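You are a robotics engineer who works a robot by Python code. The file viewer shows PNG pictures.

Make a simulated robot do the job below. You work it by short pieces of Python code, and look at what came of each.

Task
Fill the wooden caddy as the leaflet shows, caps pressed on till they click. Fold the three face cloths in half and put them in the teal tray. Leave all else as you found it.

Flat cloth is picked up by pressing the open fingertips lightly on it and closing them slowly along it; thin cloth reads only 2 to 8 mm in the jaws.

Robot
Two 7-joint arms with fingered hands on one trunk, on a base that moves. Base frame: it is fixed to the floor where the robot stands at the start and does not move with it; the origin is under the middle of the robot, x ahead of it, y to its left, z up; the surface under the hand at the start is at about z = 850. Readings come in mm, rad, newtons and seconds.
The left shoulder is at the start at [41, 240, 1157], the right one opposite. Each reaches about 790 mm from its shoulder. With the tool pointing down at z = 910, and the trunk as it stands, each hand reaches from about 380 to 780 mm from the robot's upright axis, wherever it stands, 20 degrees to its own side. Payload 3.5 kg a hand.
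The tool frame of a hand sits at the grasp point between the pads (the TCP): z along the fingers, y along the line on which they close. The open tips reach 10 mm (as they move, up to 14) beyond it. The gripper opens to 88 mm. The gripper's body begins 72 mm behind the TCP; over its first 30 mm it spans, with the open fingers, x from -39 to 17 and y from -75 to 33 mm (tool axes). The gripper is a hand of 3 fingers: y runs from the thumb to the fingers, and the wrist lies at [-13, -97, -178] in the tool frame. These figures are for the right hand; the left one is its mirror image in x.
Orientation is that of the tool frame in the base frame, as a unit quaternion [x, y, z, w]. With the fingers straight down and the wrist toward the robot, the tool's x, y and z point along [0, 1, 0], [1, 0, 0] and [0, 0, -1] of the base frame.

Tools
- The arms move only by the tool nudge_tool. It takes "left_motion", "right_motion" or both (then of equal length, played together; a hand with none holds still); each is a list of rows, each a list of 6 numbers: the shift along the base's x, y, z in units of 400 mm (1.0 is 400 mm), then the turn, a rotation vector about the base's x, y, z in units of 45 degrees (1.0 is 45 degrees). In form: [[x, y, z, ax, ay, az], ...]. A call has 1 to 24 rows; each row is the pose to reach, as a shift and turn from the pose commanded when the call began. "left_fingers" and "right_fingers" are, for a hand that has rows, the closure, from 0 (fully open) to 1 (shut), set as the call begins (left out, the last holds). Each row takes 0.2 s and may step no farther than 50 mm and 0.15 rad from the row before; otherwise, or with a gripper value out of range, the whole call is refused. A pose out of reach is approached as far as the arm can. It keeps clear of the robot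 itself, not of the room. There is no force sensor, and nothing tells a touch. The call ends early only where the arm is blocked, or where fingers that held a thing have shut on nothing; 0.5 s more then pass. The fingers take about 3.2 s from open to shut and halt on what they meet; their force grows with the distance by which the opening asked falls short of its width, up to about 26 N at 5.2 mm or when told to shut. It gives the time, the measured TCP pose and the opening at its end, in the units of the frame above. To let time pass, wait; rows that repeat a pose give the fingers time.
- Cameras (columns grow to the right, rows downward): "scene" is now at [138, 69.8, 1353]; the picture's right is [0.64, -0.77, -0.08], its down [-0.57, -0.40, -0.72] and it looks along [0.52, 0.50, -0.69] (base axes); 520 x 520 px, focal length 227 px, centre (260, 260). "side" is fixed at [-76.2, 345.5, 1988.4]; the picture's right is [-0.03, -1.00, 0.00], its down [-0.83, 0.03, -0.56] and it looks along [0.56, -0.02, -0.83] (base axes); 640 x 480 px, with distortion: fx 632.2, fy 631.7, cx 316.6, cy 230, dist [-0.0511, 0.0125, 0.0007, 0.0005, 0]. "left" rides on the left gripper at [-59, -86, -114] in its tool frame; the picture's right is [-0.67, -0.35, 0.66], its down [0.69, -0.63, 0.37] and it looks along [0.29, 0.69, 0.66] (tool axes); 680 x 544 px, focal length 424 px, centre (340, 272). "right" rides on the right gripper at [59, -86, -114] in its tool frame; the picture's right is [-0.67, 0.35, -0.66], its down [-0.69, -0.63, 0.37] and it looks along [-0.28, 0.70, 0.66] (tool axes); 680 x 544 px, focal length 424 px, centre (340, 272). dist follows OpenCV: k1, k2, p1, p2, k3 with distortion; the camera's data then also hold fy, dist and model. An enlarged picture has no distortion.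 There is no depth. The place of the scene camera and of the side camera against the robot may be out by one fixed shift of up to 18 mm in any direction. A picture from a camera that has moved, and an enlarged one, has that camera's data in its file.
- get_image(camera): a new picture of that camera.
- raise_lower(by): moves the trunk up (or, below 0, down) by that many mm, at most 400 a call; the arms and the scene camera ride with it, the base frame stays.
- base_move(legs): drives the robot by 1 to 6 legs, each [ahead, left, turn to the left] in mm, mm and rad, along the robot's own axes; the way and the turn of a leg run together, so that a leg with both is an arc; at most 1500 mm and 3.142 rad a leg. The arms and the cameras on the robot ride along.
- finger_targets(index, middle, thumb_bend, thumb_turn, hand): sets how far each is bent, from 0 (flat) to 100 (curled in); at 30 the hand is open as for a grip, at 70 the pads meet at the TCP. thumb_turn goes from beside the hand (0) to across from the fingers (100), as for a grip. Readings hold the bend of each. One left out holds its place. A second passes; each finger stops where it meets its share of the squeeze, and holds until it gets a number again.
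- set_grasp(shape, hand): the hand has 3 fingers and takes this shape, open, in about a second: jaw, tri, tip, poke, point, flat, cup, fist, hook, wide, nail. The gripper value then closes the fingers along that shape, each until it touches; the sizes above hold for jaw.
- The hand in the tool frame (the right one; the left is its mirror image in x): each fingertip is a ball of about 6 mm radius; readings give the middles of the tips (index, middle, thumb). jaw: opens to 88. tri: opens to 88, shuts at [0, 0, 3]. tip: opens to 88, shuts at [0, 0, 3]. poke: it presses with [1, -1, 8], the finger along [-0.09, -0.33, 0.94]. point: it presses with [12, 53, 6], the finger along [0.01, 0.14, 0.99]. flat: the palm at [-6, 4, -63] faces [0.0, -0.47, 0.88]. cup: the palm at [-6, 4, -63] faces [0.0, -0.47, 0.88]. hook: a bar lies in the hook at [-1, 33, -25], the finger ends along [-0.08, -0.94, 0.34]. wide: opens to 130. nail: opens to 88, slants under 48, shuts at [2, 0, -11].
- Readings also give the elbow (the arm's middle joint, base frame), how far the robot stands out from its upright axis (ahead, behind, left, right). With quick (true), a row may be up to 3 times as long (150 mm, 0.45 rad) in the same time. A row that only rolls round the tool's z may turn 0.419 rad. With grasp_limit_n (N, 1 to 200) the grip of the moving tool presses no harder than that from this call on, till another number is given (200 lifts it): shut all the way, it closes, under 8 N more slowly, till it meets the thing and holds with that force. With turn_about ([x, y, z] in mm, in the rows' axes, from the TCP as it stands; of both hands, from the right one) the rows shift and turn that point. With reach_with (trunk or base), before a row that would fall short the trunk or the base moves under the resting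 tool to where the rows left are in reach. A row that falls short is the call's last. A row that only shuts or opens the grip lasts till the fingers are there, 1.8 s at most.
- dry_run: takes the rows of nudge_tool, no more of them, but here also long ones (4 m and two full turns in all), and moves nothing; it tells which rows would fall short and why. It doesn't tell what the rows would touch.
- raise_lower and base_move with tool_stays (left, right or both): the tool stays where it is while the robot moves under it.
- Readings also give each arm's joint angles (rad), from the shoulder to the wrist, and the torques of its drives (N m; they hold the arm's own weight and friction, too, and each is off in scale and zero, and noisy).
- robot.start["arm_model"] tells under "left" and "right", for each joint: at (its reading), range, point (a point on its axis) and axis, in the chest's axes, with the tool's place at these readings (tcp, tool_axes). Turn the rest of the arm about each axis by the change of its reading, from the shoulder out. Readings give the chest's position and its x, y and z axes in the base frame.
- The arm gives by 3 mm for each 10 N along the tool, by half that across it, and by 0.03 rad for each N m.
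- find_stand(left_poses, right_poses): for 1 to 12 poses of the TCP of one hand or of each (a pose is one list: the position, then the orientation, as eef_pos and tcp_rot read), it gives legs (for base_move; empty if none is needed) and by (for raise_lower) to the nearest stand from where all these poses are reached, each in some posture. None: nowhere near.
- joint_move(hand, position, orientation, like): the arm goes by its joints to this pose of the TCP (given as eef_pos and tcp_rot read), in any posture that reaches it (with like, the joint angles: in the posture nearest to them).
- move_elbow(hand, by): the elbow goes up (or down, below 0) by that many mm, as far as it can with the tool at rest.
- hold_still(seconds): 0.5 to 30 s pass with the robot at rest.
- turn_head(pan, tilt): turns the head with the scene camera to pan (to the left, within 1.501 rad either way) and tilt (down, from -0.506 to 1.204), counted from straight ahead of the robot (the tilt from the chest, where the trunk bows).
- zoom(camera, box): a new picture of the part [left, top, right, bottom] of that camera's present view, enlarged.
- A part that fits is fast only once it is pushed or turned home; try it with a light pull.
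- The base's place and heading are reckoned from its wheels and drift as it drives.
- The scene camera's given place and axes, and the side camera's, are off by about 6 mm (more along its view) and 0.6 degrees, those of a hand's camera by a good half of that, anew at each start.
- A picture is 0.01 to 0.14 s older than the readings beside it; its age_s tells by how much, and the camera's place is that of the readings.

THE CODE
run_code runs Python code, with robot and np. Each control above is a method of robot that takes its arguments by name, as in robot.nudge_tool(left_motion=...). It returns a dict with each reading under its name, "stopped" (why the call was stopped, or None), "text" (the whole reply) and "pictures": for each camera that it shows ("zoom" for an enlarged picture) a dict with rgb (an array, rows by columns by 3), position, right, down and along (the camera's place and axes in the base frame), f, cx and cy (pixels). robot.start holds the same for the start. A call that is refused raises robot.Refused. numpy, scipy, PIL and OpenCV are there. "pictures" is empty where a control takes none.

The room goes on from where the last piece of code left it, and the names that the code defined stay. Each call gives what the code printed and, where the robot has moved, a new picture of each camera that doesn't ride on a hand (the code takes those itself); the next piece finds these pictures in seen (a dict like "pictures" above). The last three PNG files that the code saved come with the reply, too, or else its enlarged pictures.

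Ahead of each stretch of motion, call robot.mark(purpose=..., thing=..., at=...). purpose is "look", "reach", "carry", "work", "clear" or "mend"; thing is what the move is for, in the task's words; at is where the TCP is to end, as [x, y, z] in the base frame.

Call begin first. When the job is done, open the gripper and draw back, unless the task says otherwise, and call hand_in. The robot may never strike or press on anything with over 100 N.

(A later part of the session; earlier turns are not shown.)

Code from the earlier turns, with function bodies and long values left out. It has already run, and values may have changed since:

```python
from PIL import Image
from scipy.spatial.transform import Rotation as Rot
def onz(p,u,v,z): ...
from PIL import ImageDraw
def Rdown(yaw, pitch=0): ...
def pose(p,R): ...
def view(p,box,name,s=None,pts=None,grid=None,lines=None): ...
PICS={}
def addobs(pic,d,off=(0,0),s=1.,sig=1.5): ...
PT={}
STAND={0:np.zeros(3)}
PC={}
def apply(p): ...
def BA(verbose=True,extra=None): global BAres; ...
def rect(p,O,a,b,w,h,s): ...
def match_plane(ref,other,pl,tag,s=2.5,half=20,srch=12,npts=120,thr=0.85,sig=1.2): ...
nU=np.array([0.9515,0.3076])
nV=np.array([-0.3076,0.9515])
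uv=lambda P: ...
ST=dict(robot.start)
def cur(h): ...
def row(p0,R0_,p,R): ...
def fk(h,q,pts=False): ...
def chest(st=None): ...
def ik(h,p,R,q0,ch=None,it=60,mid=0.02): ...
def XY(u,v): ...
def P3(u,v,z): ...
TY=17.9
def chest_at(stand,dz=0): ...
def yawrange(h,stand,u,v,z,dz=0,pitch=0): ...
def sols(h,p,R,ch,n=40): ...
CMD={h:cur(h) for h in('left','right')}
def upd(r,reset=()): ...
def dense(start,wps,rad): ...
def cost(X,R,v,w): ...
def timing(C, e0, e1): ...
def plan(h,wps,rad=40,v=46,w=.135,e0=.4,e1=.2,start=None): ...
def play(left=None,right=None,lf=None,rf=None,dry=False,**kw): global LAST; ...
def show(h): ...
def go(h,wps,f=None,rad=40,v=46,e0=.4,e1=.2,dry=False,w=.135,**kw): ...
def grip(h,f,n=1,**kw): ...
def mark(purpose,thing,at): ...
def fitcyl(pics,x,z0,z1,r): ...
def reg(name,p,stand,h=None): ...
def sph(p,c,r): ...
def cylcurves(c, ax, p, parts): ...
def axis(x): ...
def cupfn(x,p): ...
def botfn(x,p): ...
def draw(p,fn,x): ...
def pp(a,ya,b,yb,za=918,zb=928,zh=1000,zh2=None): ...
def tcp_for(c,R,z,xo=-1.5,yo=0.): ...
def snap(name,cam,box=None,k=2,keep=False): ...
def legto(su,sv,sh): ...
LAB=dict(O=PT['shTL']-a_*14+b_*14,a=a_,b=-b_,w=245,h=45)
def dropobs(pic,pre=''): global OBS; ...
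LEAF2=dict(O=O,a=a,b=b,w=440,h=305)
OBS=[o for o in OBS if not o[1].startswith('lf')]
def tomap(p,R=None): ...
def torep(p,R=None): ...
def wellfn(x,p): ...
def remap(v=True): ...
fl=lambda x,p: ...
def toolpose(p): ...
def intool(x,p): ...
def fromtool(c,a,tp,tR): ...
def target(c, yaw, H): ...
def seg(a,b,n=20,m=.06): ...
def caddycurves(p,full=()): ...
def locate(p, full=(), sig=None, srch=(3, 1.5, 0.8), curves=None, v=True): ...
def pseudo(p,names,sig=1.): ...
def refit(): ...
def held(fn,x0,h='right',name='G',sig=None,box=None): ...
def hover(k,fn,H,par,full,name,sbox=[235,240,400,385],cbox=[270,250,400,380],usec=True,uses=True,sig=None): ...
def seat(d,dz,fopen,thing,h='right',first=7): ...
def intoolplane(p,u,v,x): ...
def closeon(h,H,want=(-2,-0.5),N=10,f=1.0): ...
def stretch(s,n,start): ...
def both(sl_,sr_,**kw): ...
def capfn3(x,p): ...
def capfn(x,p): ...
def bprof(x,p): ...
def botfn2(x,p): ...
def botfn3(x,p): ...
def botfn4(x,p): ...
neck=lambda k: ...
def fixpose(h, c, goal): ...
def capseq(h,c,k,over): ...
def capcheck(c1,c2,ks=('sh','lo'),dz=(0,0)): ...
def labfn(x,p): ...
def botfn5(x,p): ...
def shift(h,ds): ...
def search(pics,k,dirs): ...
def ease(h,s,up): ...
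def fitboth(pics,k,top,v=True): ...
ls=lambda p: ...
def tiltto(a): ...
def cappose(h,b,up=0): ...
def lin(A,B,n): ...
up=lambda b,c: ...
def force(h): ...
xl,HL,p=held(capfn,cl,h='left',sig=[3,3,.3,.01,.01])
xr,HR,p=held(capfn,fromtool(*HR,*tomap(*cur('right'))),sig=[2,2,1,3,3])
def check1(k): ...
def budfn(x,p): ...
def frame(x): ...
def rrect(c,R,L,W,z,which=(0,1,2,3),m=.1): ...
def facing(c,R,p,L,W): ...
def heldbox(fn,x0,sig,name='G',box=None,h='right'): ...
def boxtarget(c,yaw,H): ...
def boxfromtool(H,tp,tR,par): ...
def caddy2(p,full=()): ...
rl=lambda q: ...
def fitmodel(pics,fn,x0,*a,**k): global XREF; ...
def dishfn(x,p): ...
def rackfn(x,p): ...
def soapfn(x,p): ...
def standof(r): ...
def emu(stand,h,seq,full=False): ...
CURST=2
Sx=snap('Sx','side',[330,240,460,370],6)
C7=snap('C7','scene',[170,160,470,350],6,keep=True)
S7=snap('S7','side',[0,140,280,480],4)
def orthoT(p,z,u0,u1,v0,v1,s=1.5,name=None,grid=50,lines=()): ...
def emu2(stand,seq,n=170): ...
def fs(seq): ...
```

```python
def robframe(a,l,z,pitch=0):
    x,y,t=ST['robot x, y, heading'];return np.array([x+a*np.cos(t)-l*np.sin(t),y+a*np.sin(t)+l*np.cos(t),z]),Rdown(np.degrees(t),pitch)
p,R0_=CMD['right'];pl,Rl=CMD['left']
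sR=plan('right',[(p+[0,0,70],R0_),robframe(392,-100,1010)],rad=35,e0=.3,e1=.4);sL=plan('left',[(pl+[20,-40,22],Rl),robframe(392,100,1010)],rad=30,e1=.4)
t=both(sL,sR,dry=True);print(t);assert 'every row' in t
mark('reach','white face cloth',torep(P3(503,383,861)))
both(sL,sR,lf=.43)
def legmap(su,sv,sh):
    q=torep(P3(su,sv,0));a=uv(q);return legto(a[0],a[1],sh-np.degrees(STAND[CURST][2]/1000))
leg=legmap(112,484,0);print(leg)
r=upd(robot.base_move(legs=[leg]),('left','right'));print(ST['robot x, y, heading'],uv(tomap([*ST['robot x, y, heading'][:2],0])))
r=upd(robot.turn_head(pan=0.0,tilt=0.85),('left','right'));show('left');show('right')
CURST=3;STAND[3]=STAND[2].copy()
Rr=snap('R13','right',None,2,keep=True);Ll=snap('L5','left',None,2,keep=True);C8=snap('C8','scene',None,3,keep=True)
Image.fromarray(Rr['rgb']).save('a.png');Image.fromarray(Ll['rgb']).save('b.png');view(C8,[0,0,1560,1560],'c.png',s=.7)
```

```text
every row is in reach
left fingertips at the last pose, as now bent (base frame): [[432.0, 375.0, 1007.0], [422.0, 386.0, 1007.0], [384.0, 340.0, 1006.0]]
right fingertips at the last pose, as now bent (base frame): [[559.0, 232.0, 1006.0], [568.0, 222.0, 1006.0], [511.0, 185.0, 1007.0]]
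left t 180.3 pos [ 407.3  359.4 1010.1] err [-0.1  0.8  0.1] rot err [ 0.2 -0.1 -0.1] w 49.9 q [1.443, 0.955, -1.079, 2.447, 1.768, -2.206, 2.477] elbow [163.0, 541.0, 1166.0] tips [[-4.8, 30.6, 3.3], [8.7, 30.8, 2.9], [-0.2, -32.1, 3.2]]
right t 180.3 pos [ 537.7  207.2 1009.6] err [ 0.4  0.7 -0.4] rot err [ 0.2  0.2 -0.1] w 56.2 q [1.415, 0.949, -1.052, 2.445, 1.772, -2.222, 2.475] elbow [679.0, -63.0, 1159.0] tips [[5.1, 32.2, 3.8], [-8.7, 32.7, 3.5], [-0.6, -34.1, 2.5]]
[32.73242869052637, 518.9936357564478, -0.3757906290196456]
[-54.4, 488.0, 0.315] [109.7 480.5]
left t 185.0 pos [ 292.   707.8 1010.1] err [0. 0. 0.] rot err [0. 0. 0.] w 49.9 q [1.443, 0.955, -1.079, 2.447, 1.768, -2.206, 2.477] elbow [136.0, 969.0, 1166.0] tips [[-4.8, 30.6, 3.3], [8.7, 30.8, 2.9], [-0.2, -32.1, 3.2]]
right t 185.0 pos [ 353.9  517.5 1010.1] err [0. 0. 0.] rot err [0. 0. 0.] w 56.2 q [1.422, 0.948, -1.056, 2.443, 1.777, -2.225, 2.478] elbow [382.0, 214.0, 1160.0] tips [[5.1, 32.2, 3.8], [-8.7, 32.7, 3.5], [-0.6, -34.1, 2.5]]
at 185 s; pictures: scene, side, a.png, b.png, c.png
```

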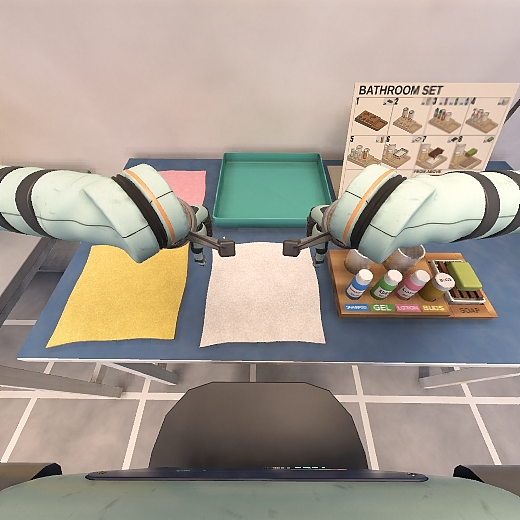

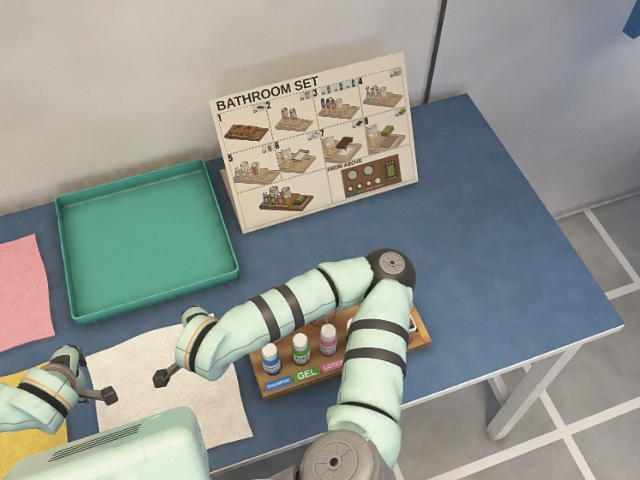

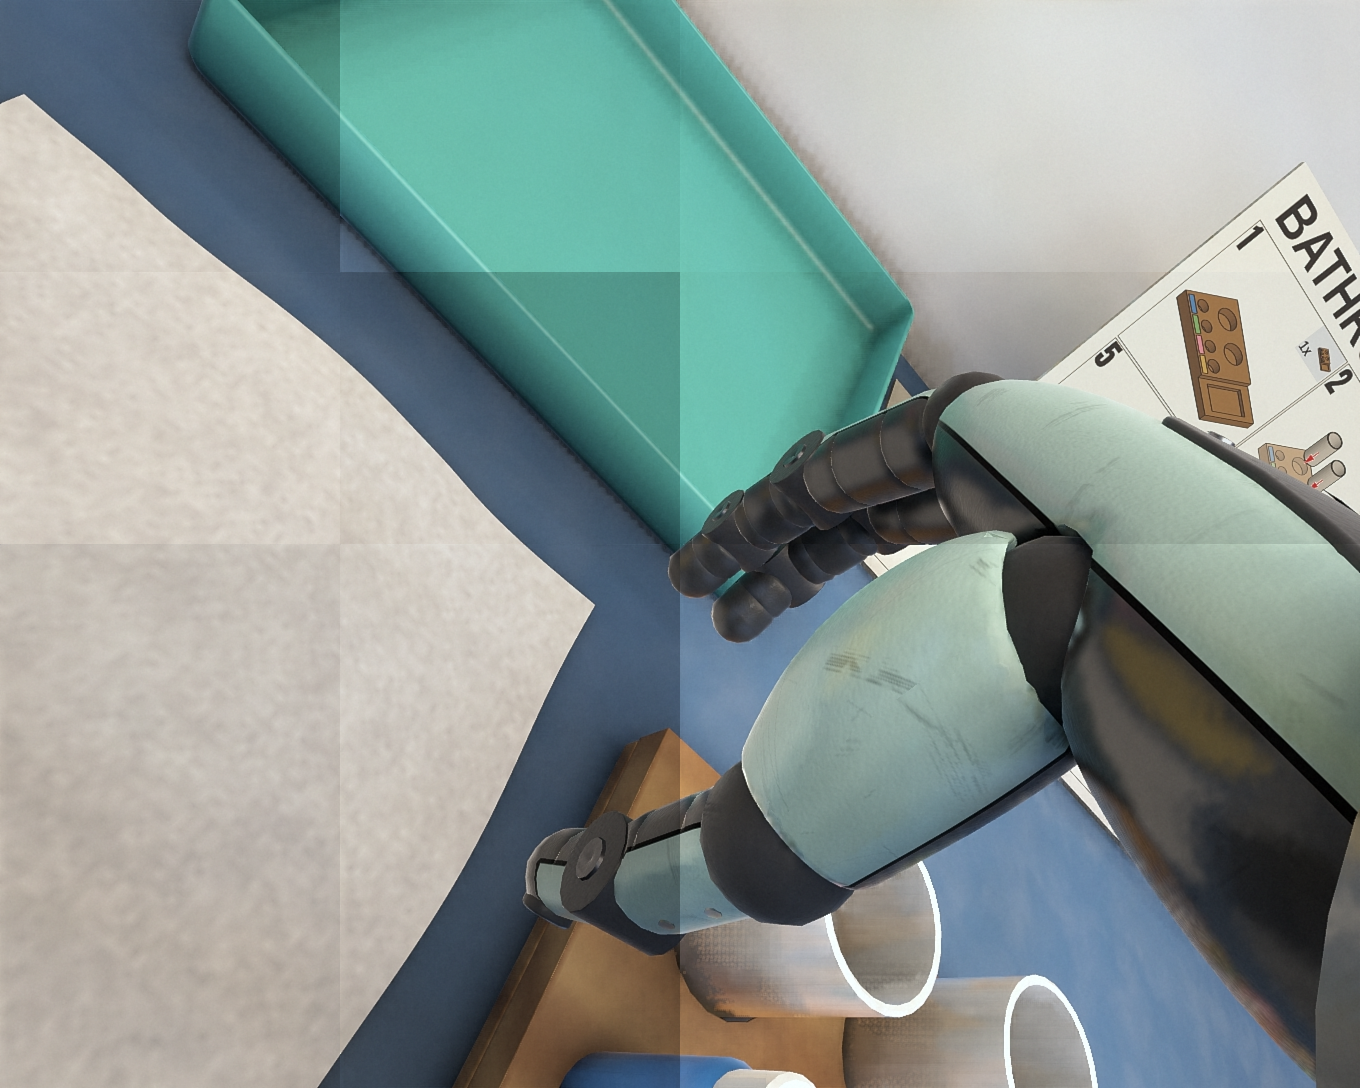

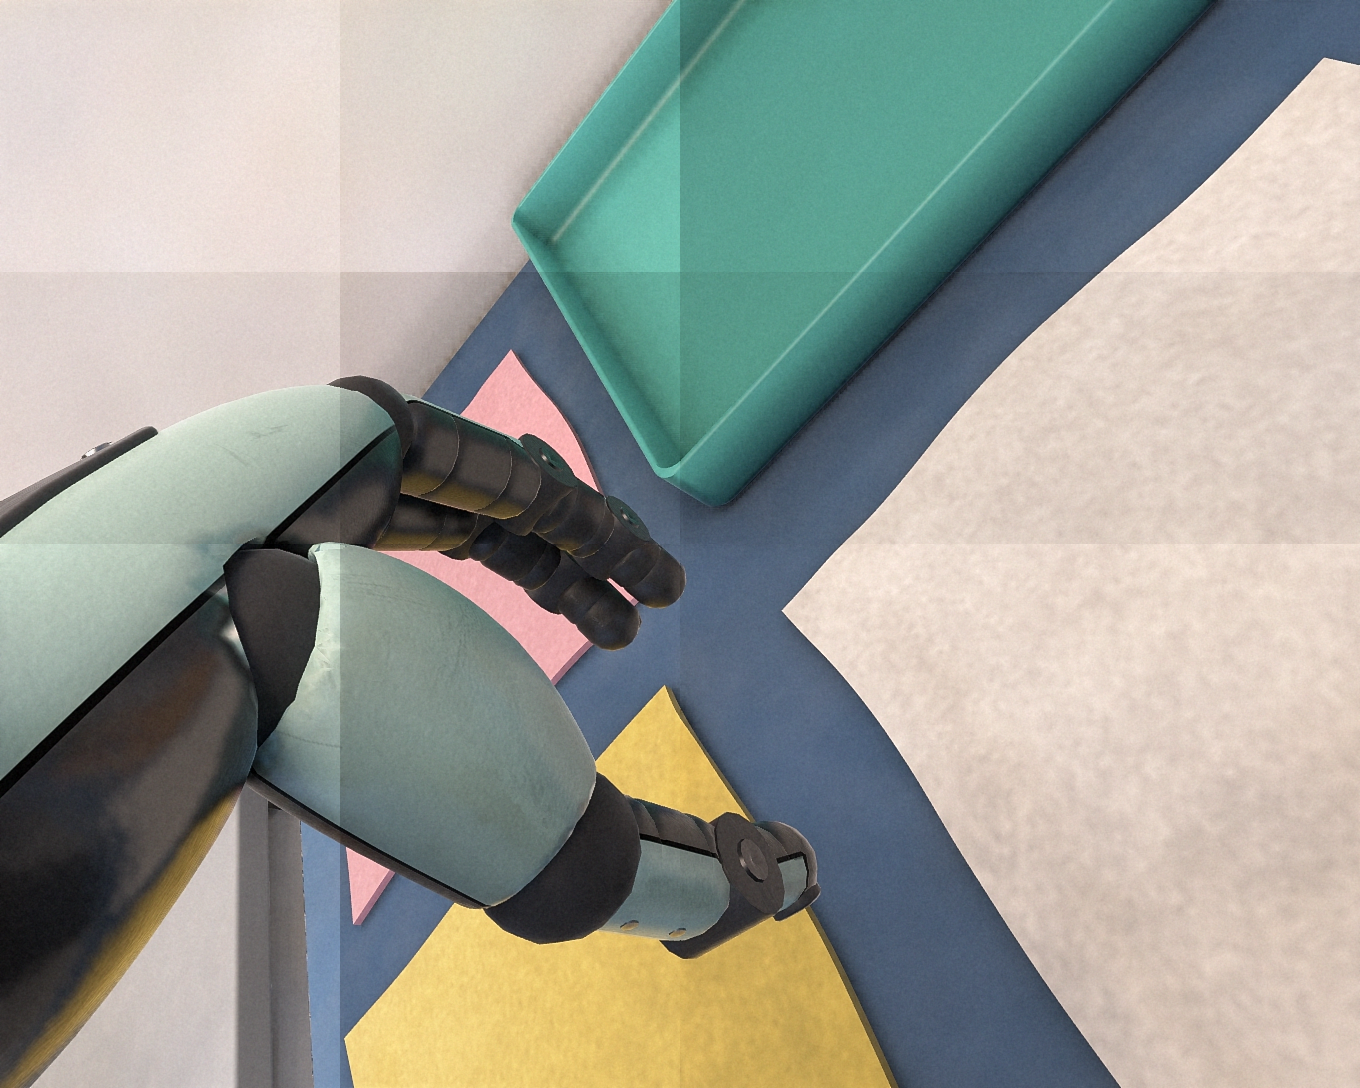

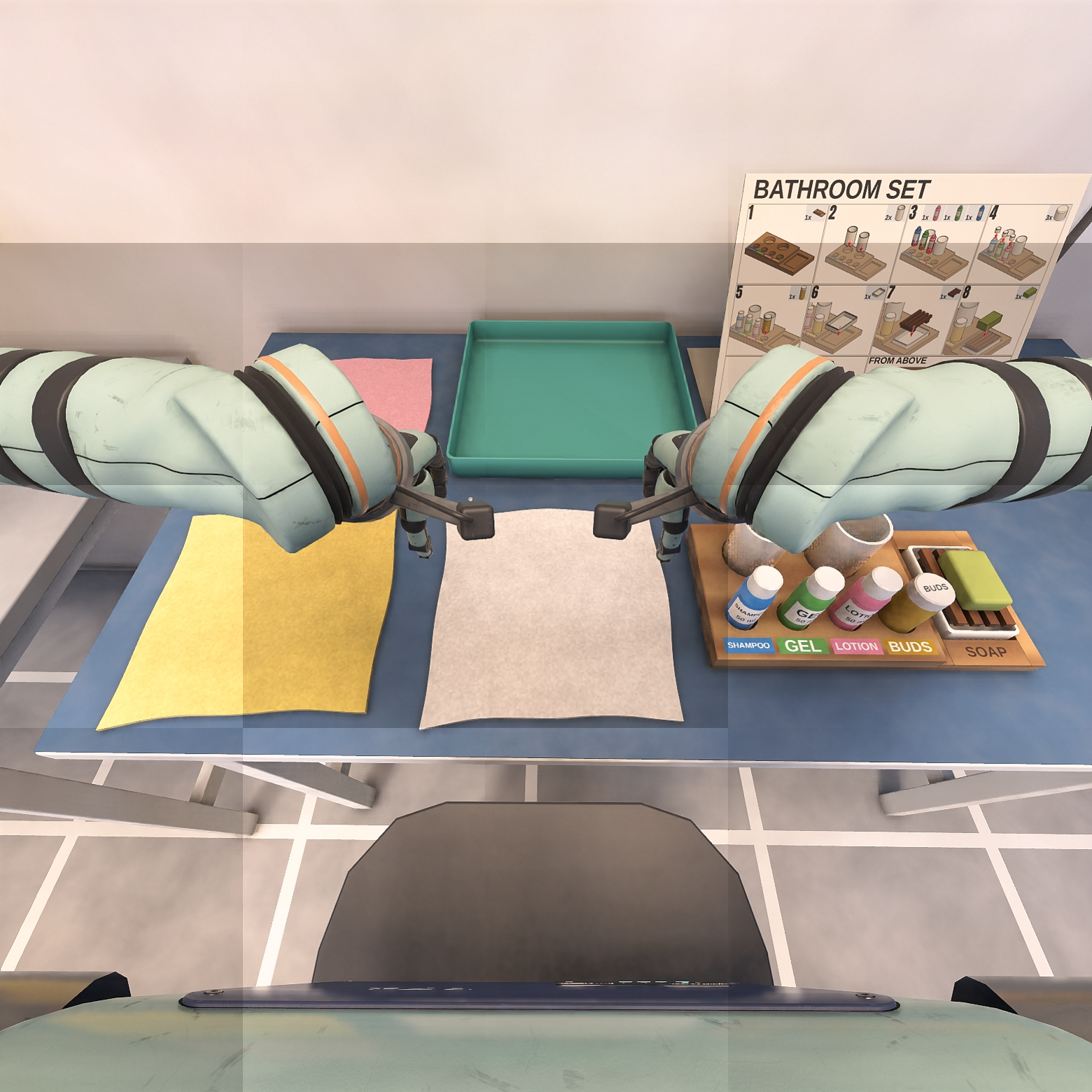

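```python
orthoT(PICS['L5'],854.5,320,720,300,700,2.2,'a.png')
orthoT(PICS['R13'],854.5,320,720,300,700,2.2,'b.png')
orthoT(PICS['C8'],854.5,320,1060,250,990,1.2,'c.png')
print(uv(tomap(cur('left')[0])),uv(tomap(cur('right')[0])))
```

```text
[508.8 575.6] [505.4 375.5]
at 185 s; pictures: a.png, b.png, c.png
```

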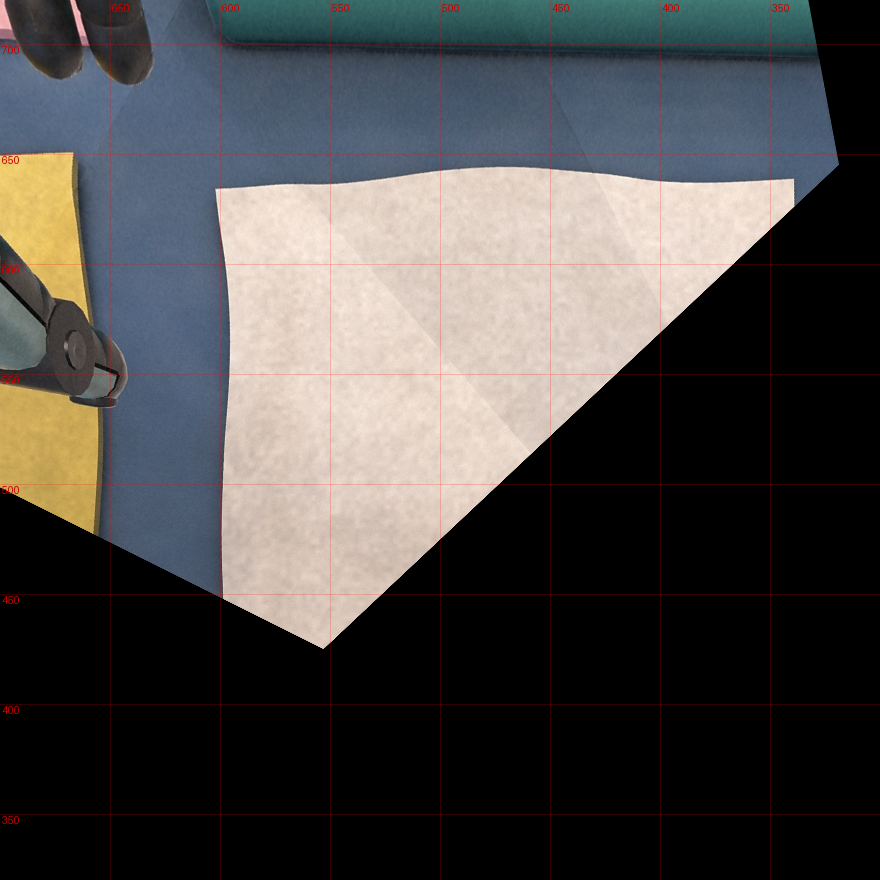

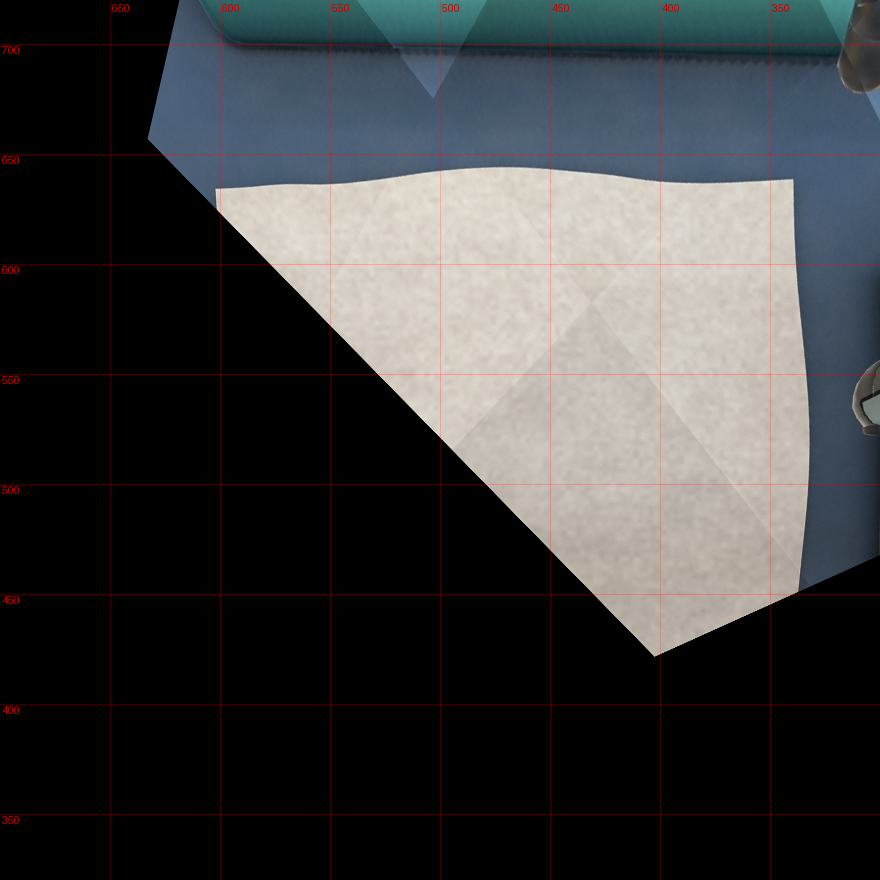

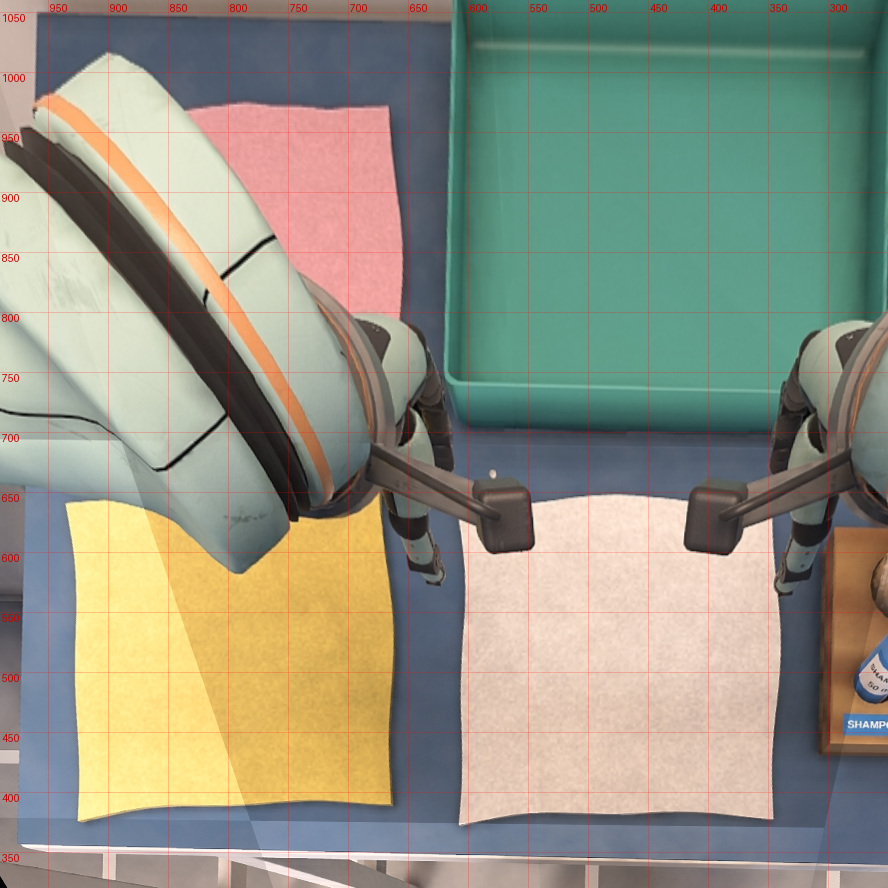

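```python
addobs('R13',{'tBL':(668,729),'wBR':(595,605),'wBL':(24,95)},sig=2)
addobs('L5',{'wBL':(782,610),'wBR':(1324,58),'yBR':(665,685),'yBL':(345,1040),'pBR':(511,350),'pFL':(357,924)},sig=2)
print(PICS['C8']['rgb'].shape,PICS['L5']['rgb'].shape)
print(match_plane('S0','C8',LEAF2,'lg',srch=35))
print(match_plane('S2','C8',LAB,'lb',s=4,half=22,srch=45,npts=40))
Image.fromarray(PICS['C8']['rgb']).save('a.png')
print([k for k in PT if not k.startswith(('lg','lb'))][:80])
```

```text
(1560, 1560, 3) (1088, 1360, 3)
49
22
['tBL', 'tBR', 'tFR', 'tFL', 'lBR', 'lFR', 'rBL', 'rBR', 'rFR', 'rFL', 'shTL', 'shBL', 'geTR', 'geBR', 'loTL', 'loTR', 'loBR', 'loBL', 'buTL', 'buTR', 'buBR', 'buBL', 'kBL', 'kBR', 'kFR', 'kFL', 'shTR', 'shBR', 'geTL', 'geBL', 'pBR', 'aBL', 'aBR', 'aTR', 'gtop']
at 185 s; pictures: a.png
```

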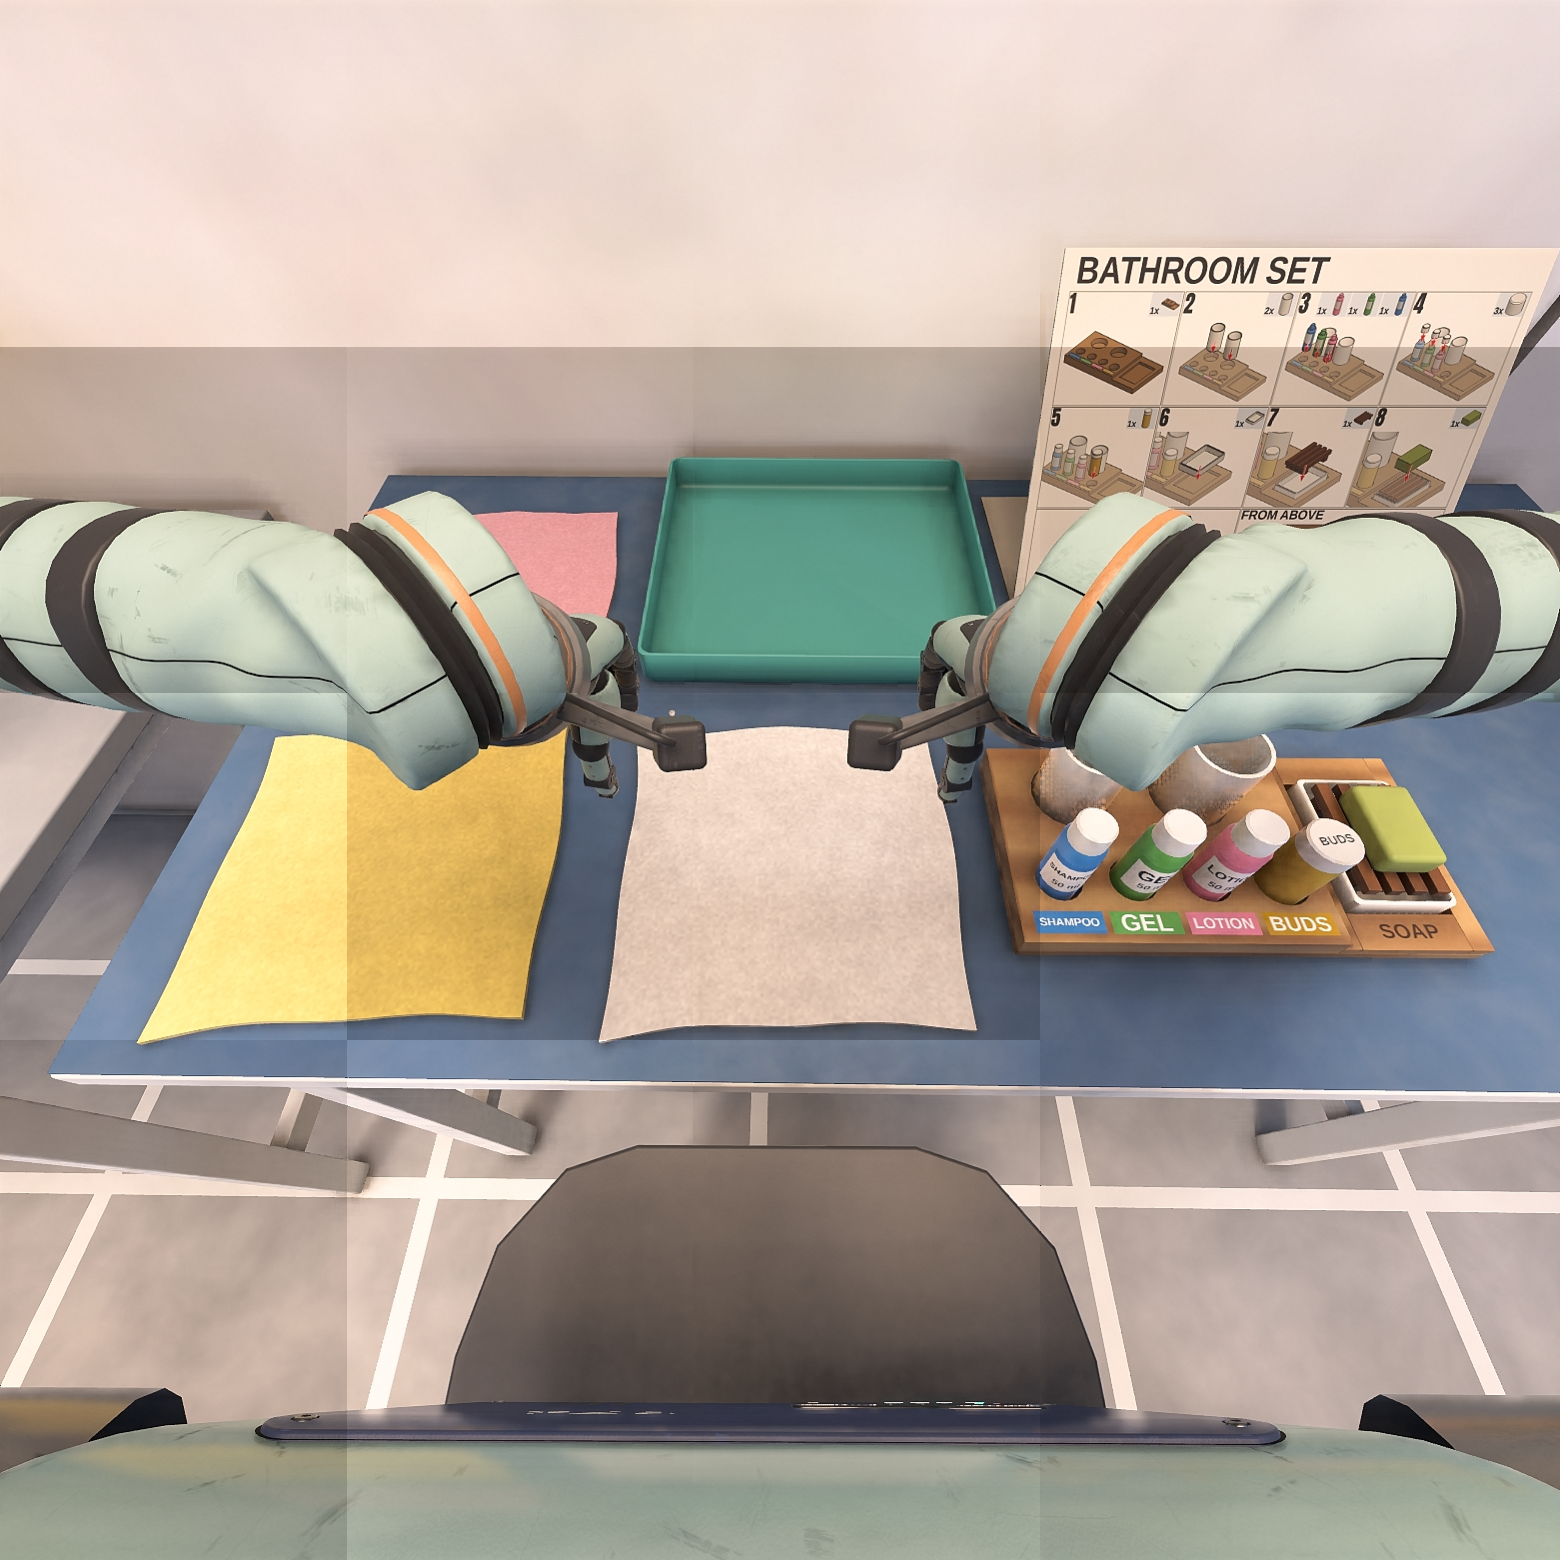

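```python
OBS[:]=[(o[0],'pkBR',*o[2:]) if (o[0]=='L5' and o[1]=='pBR') else o for o in OBS]
addobs('C8',{'wFL':(599.5,1042),'wFR':(976,1029),'yFL':(138,1044),'yFR':(524,1018),'yBL':(274,737),'pkBR':(617,512)},sig=2)
BA(False);print(STAND)
for n in('R13','L5','C8'):
    r=np.linalg.norm(BAres[n][0],axis=1);print(n,len(r),np.median(r),PC[n],[(BAres[n][1][i][1],round(r[i],1)) for i in range(len(r)) if not BAres[n][1][i][1].startswith(('lg','lb'))])
for k in('wBL','wBR','yBL','pkBR','tBL'): print(k,uv(PT[k]),PT[k][2])
for n,d in(('C8',{'wFL':(599.5,1042),'wFR':(976,1029),'yFL':(138,1044),'yFR':(524,1018),'yBL':(274,737),'pkBR':(617,512)}),('L5',{'wBL':(782,610),'wBR':(1324,58),'yBR':(665,685),'yBL':(345,1040),'pkBR':(511,350),'pFL':(357,924)})):
    for k,q in d.items(): print(n,k,uv(onz(PICS[n],*q,854.5)))
print(uv(tomap(cur('left')[0])),uv(tomap(cur('right')[0])))
orthoT(PICS['L5'],854.5,320,720,300,700,2.2,'a.png')
orthoT(PICS['R13'],854.5,320,720,300,700,2.2,'b.png')
orthoT(PICS['C8'],854.5,320,720,300,700,2.2,'c.png')
```

```text
{0: array([0., 0., 0.]), 1: array([  2.9,  -4.6, -12.3]), 2: array([  4.6,  -8.4, -18.8]), 3: array([ 5.8,  7.1, -1.8])}
R13 3 0.10572595671173342 [-0.  -0.1  0.   0.2 -0.1  0.1] [('tBL', np.float64(0.2)), ('wBR', np.float64(0.0)), ('wBL', np.float64(0.1))]
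L5 4 0.10495434398688464 [-0.   0.   0.  -0.  -0.   0.1] [('wBL', np.float64(0.1)), ('wBR', np.float64(0.0)), ('yBL', np.float64(0.1)), ('pkBR', np.float64(0.1))]
C8 73 0.12362037566456308 [ 4.7  2.7 -0.7 -0.2  1.4  0. ] [('yBL', np.float64(0.2)), ('pkBR', np.float64(0.1))]
wBL [628.5 616.8] 855.2128013445144
wBR [637.  355.5] 855.6676725044485
yBL [625.7 944. ] 853.9432557711914
pkBR [957.5 679.4] 856.3621201130953
tBL [597. 313.] 881.0658213302285
C8 wFL [364.  610.8]
C8 wFR [373.8 350.5]
C8 yFL [361.4 926.4]
C8 yFR [379.9 666.1]
C8 yBL [625.8 943.7]
C8 pkBR [960.1 680.4]
L5 wBL [629.2 617. ]
L5 wBR [638.  354.7]
L5 yBR [644.4 682. ]
L5 yBL [625.1 942.9]
L5 pkBR [961.3 680.3]
L5 pFL [677.  923.1]
[504.4 588.7] [504.4 388.6]
at 185 s; pictures: a.png, b.png, c.png
```

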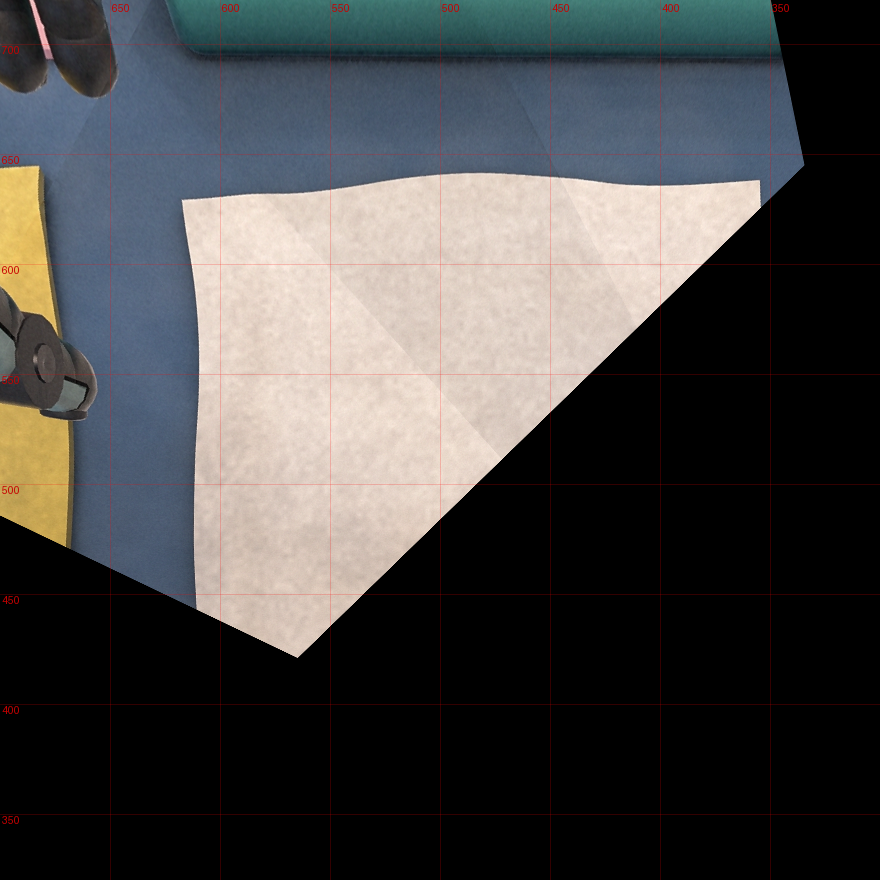

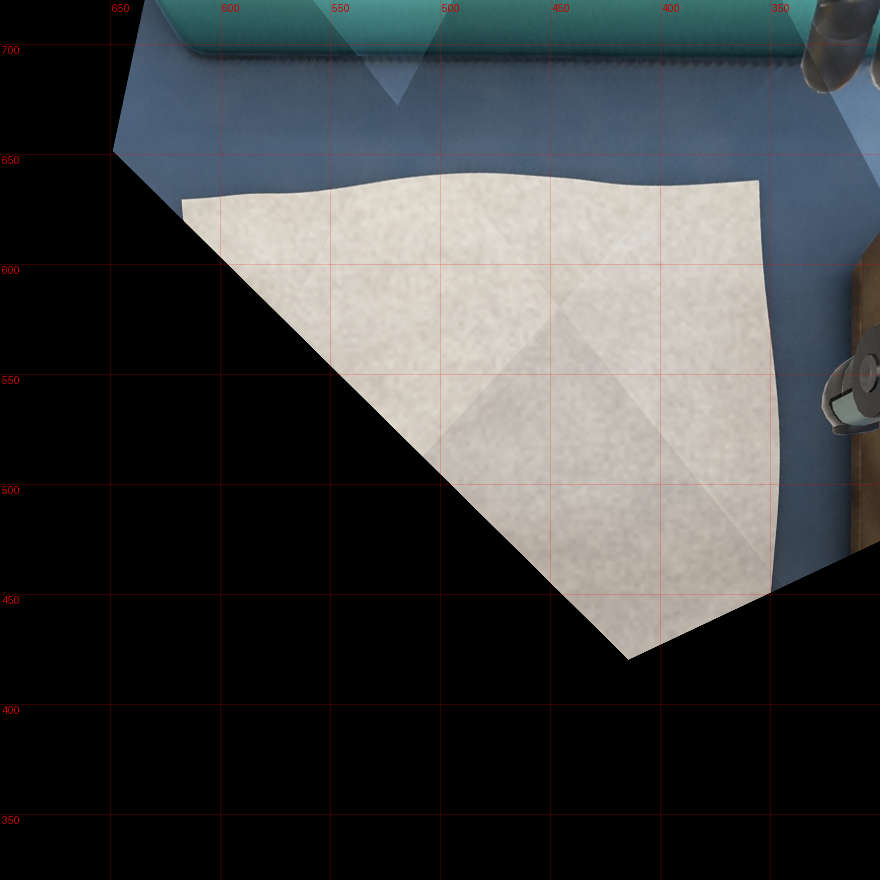

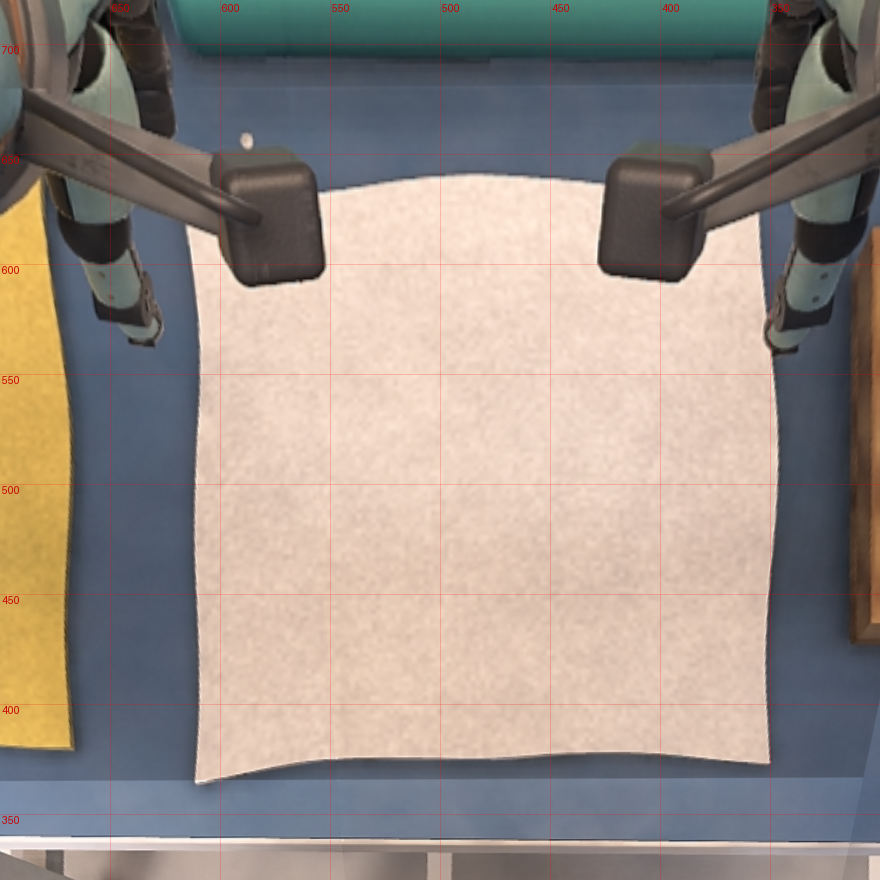

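```python
for h in('left','right'):
    p,R=cur(h);T=np.array(ST[h+'_fingertips']);print(h,ST[h+'_gripper_width'],ST[h+'_bend'],T, R.inv().apply(T-p) if T.max()>200 else '',ST[h+'_elbow'],ST[h+'_joint angles'])
print(ST['trunk travel left (down, up)'],ST['chest position'],ST['stands out'])
GL=torep(P3(499,579,868),Rdown(TY+2));GR=torep(P3(505.5,379,868),Rdown(TY+2))
sL=plan('left',[GL],e1=.1);sR=plan('right',[GR],e1=.1)
print(len(sL),len(sR));print(both(sL,sR,dry=True))
```

```text
left 49.9 [48.0, 47.0, 47.0, 100.0] [[ -4.8  30.6   3.3]
 [  8.7  30.8   2.9]
 [ -0.2 -32.1   3.2]]  [136.0, 969.0, 1166.0] [1.443, 0.955, -1.079, 2.447, 1.768, -2.206, 2.477]
right 56.2 [45.0, 45.0, 44.0, 99.0] [[  5.1  32.2   3.8]
 [ -8.7  32.7   3.5]
 [ -0.6 -34.1   2.5]]  [382.0, 214.0, 1160.0] [1.422, 0.948, -1.056, 2.443, 1.777, -2.225, 2.478]
[-235.0, 219.0] [-39.3, 494.4, 1158.4] [450.0, 260.0, 460.0, 460.0]
7 7
every row is in reach
left fingertips at the last pose, as now bent (base frame): [[319.0, 703.0, 865.0], [315.0, 716.0, 865.0], [259.0, 686.0, 865.0]]
right fingertips at the last pose, as now bent (base frame): [[387.0, 524.0, 864.0], [392.0, 511.0, 864.0], [326.0, 497.0, 865.0]]
at 185 s; pictures: scene, side
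```

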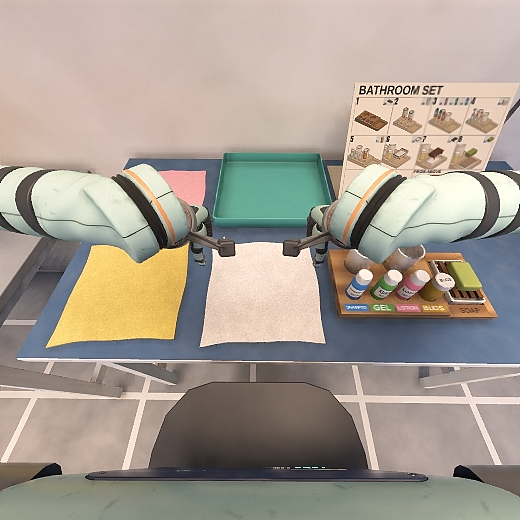

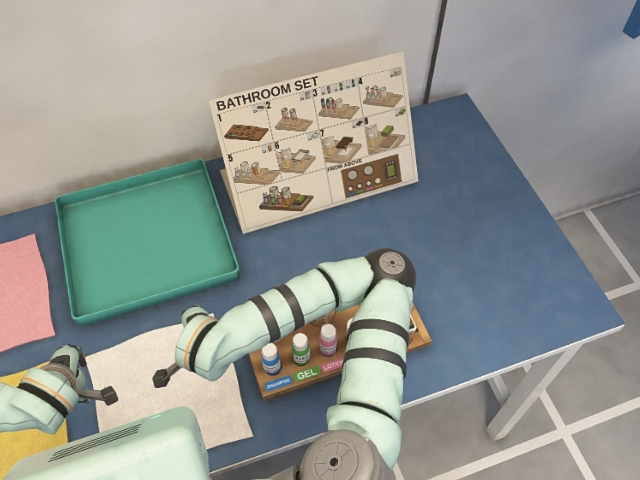

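```python
GL=torep(P3(499.5,579,861.5),Rdown(TY+2));GR=torep(P3(505.5,379,861.5),Rdown(TY+2))
mark('reach','white face cloth',GR[0])
sL=plan('left',[GL],e1=.08);sR=plan('right',[GR],e1=.08)
print([round(s[0][2],1) for s in sL])
both(sL,sR,lf=.46,rf=.46)
print(ST['left_joint torques'],ST['right_joint torques'])
def hands(k=1):
    global HL,HR
    HL=snap('tmpL','left',k=k);HR=snap('tmpR','right',k=k)
    Image.fromarray(HL['rgb']).save('a.png');Image.fromarray(HR['rgb']).save('b.png')
hands()
```

```text
[np.float64(995.1), np.float64(967.1), np.float64(929.6), np.float64(898.6), np.float64(876.8), np.float64(864.5), np.float64(861.5)]
left t 186.7 pos [290.1 696.9 862.7] err [-0.3 -0.1  1.2] rot err [ 0.4 -0.2 -0.3] w 48.0 q [1.068, 0.789, -1.288, 2.323, 1.162, -2.11, 2.403] elbow [117.0, 952.0, 1044.0] tips [[-4.4, 28.8, 2.7], [9.1, 30.7, 2.7], [-0.1, -30.9, 2.5]]
right t 186.7 pos [357.2 508.6 863.3] err [-0.7 -0.1  1.8] rot err [ 0.1 -0.3 -0.3] w 48.6 q [0.976, 0.862, -1.194, 2.346, 1.086, -1.997, 2.201] elbow [343.0, 186.0, 1038.0] tips [[4.5, 29.9, 3.2], [-8.8, 29.9, 3.6], [-0.5, -30.2, 2.6]]
[6.1, 1.97, 3.4, 2.06, 0.29, 0.3, -0.09] [8.03, 3.33, 2.37, 1.63, 0.12, 0.32, -0.13]
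at 187 s; pictures: scene, side, a.png, b.png
```

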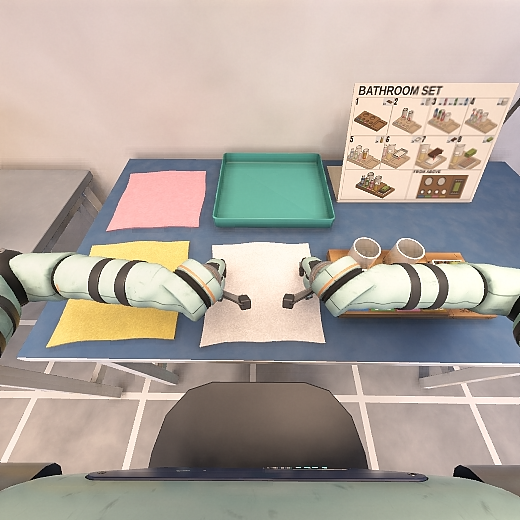

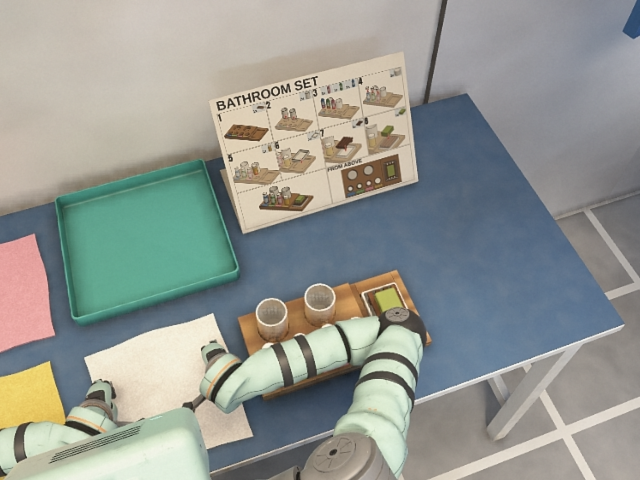

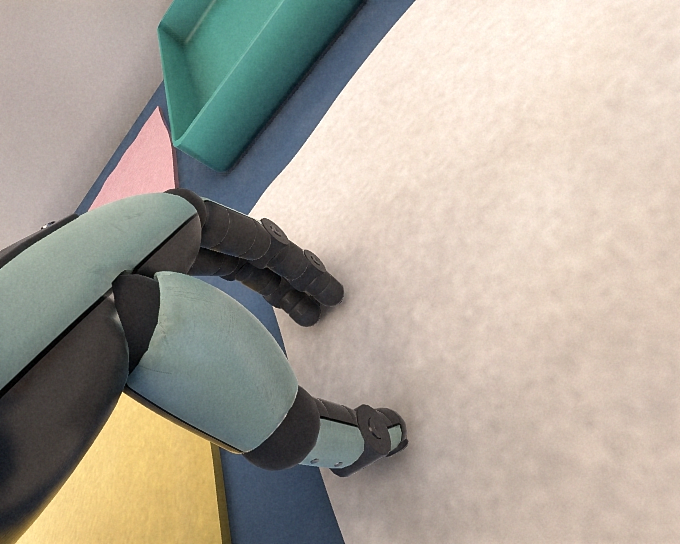

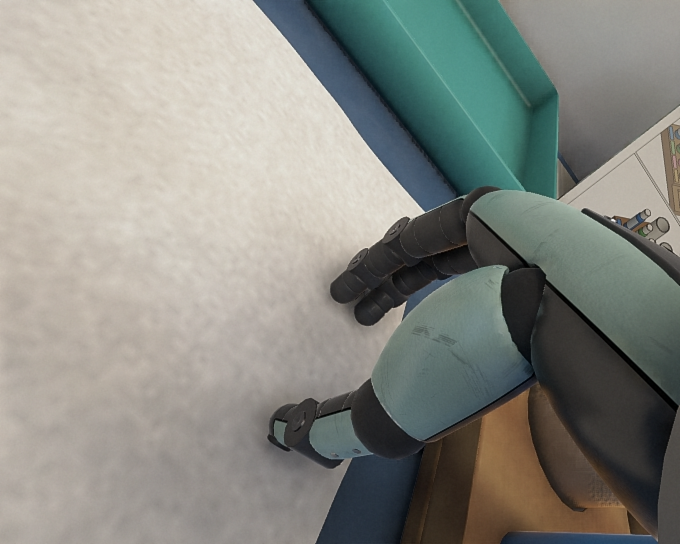

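```python
mark('reach','white face cloth',GR[0])
play(left=[CMD['left']]*2,right=[CMD['right']]*2,lf=1,rf=1,grasp_limit_n=20)
show('left');show('right');print(LAST['text'][:600])
hands()
```

```text
left t 190.4 pos [291.  696.7 863.5] err [ 0.6 -0.3  2. ] rot err [ 0.3 -0.4 -0.2] w 0.0 q [1.072, 0.789, -1.285, 2.323, 1.164, -2.108, 2.402] elbow [117.0, 952.0, 1045.0] tips [[-4.3, -1.3, 3.2], [9.7, -0.6, 2.6], [-1.0, -13.1, 1.9]]
right t 190.4 pos [356.4 508.2 862.6] err [-1.5 -0.5  1.1] rot err [ 0.1 -0.1 -0.3] w 1.6 q [0.976, 0.862, -1.194, 2.346, 1.087, -1.997, 2.201] elbow [343.0, 186.0, 1037.0] tips [[3.9, 6.1, 1.9], [-7.5, 5.0, 3.1], [0.6, -7.4, 2.4]]
time_s: 190.4
left_eef_pos: [291.0, 696.7, 863.5]
left_tcp_rot: [0.575, 0.818, 0.004, 0.001]
left_gripper_width: 0.0
left_shape: jaw
left_bend: [71.0, 72.0, 63.0, 100.0]
left_fingertips: [[-4.3, -1.3, 3.2], [9.7, -0.6, 2.6], [-1.0, -13.1, 1.9]]
left_joint angles: [1.072, 0.789, -1.285, 2.323, 1.164, -2.108, 2.402]
left_joint torques: [5.51, 2.03, 2.3, 2.58, 0.83, 0.4, -0.19]
left_elbow: [117.0, 952.0, 1045.0]
right_eef_pos: [356.4, 508.2, 862.6]
right_tcp_rot: [0.576, 0.818, 0.001, 0.0]
right_gripper_width: 1.6
right_shape: jaw
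right_bend: [71.0, 70.0, 70.0, 100.0]
right_fingertips: [[3.9, 6.1
at 190 s; pictures: scene, side, a.png, b.png
```

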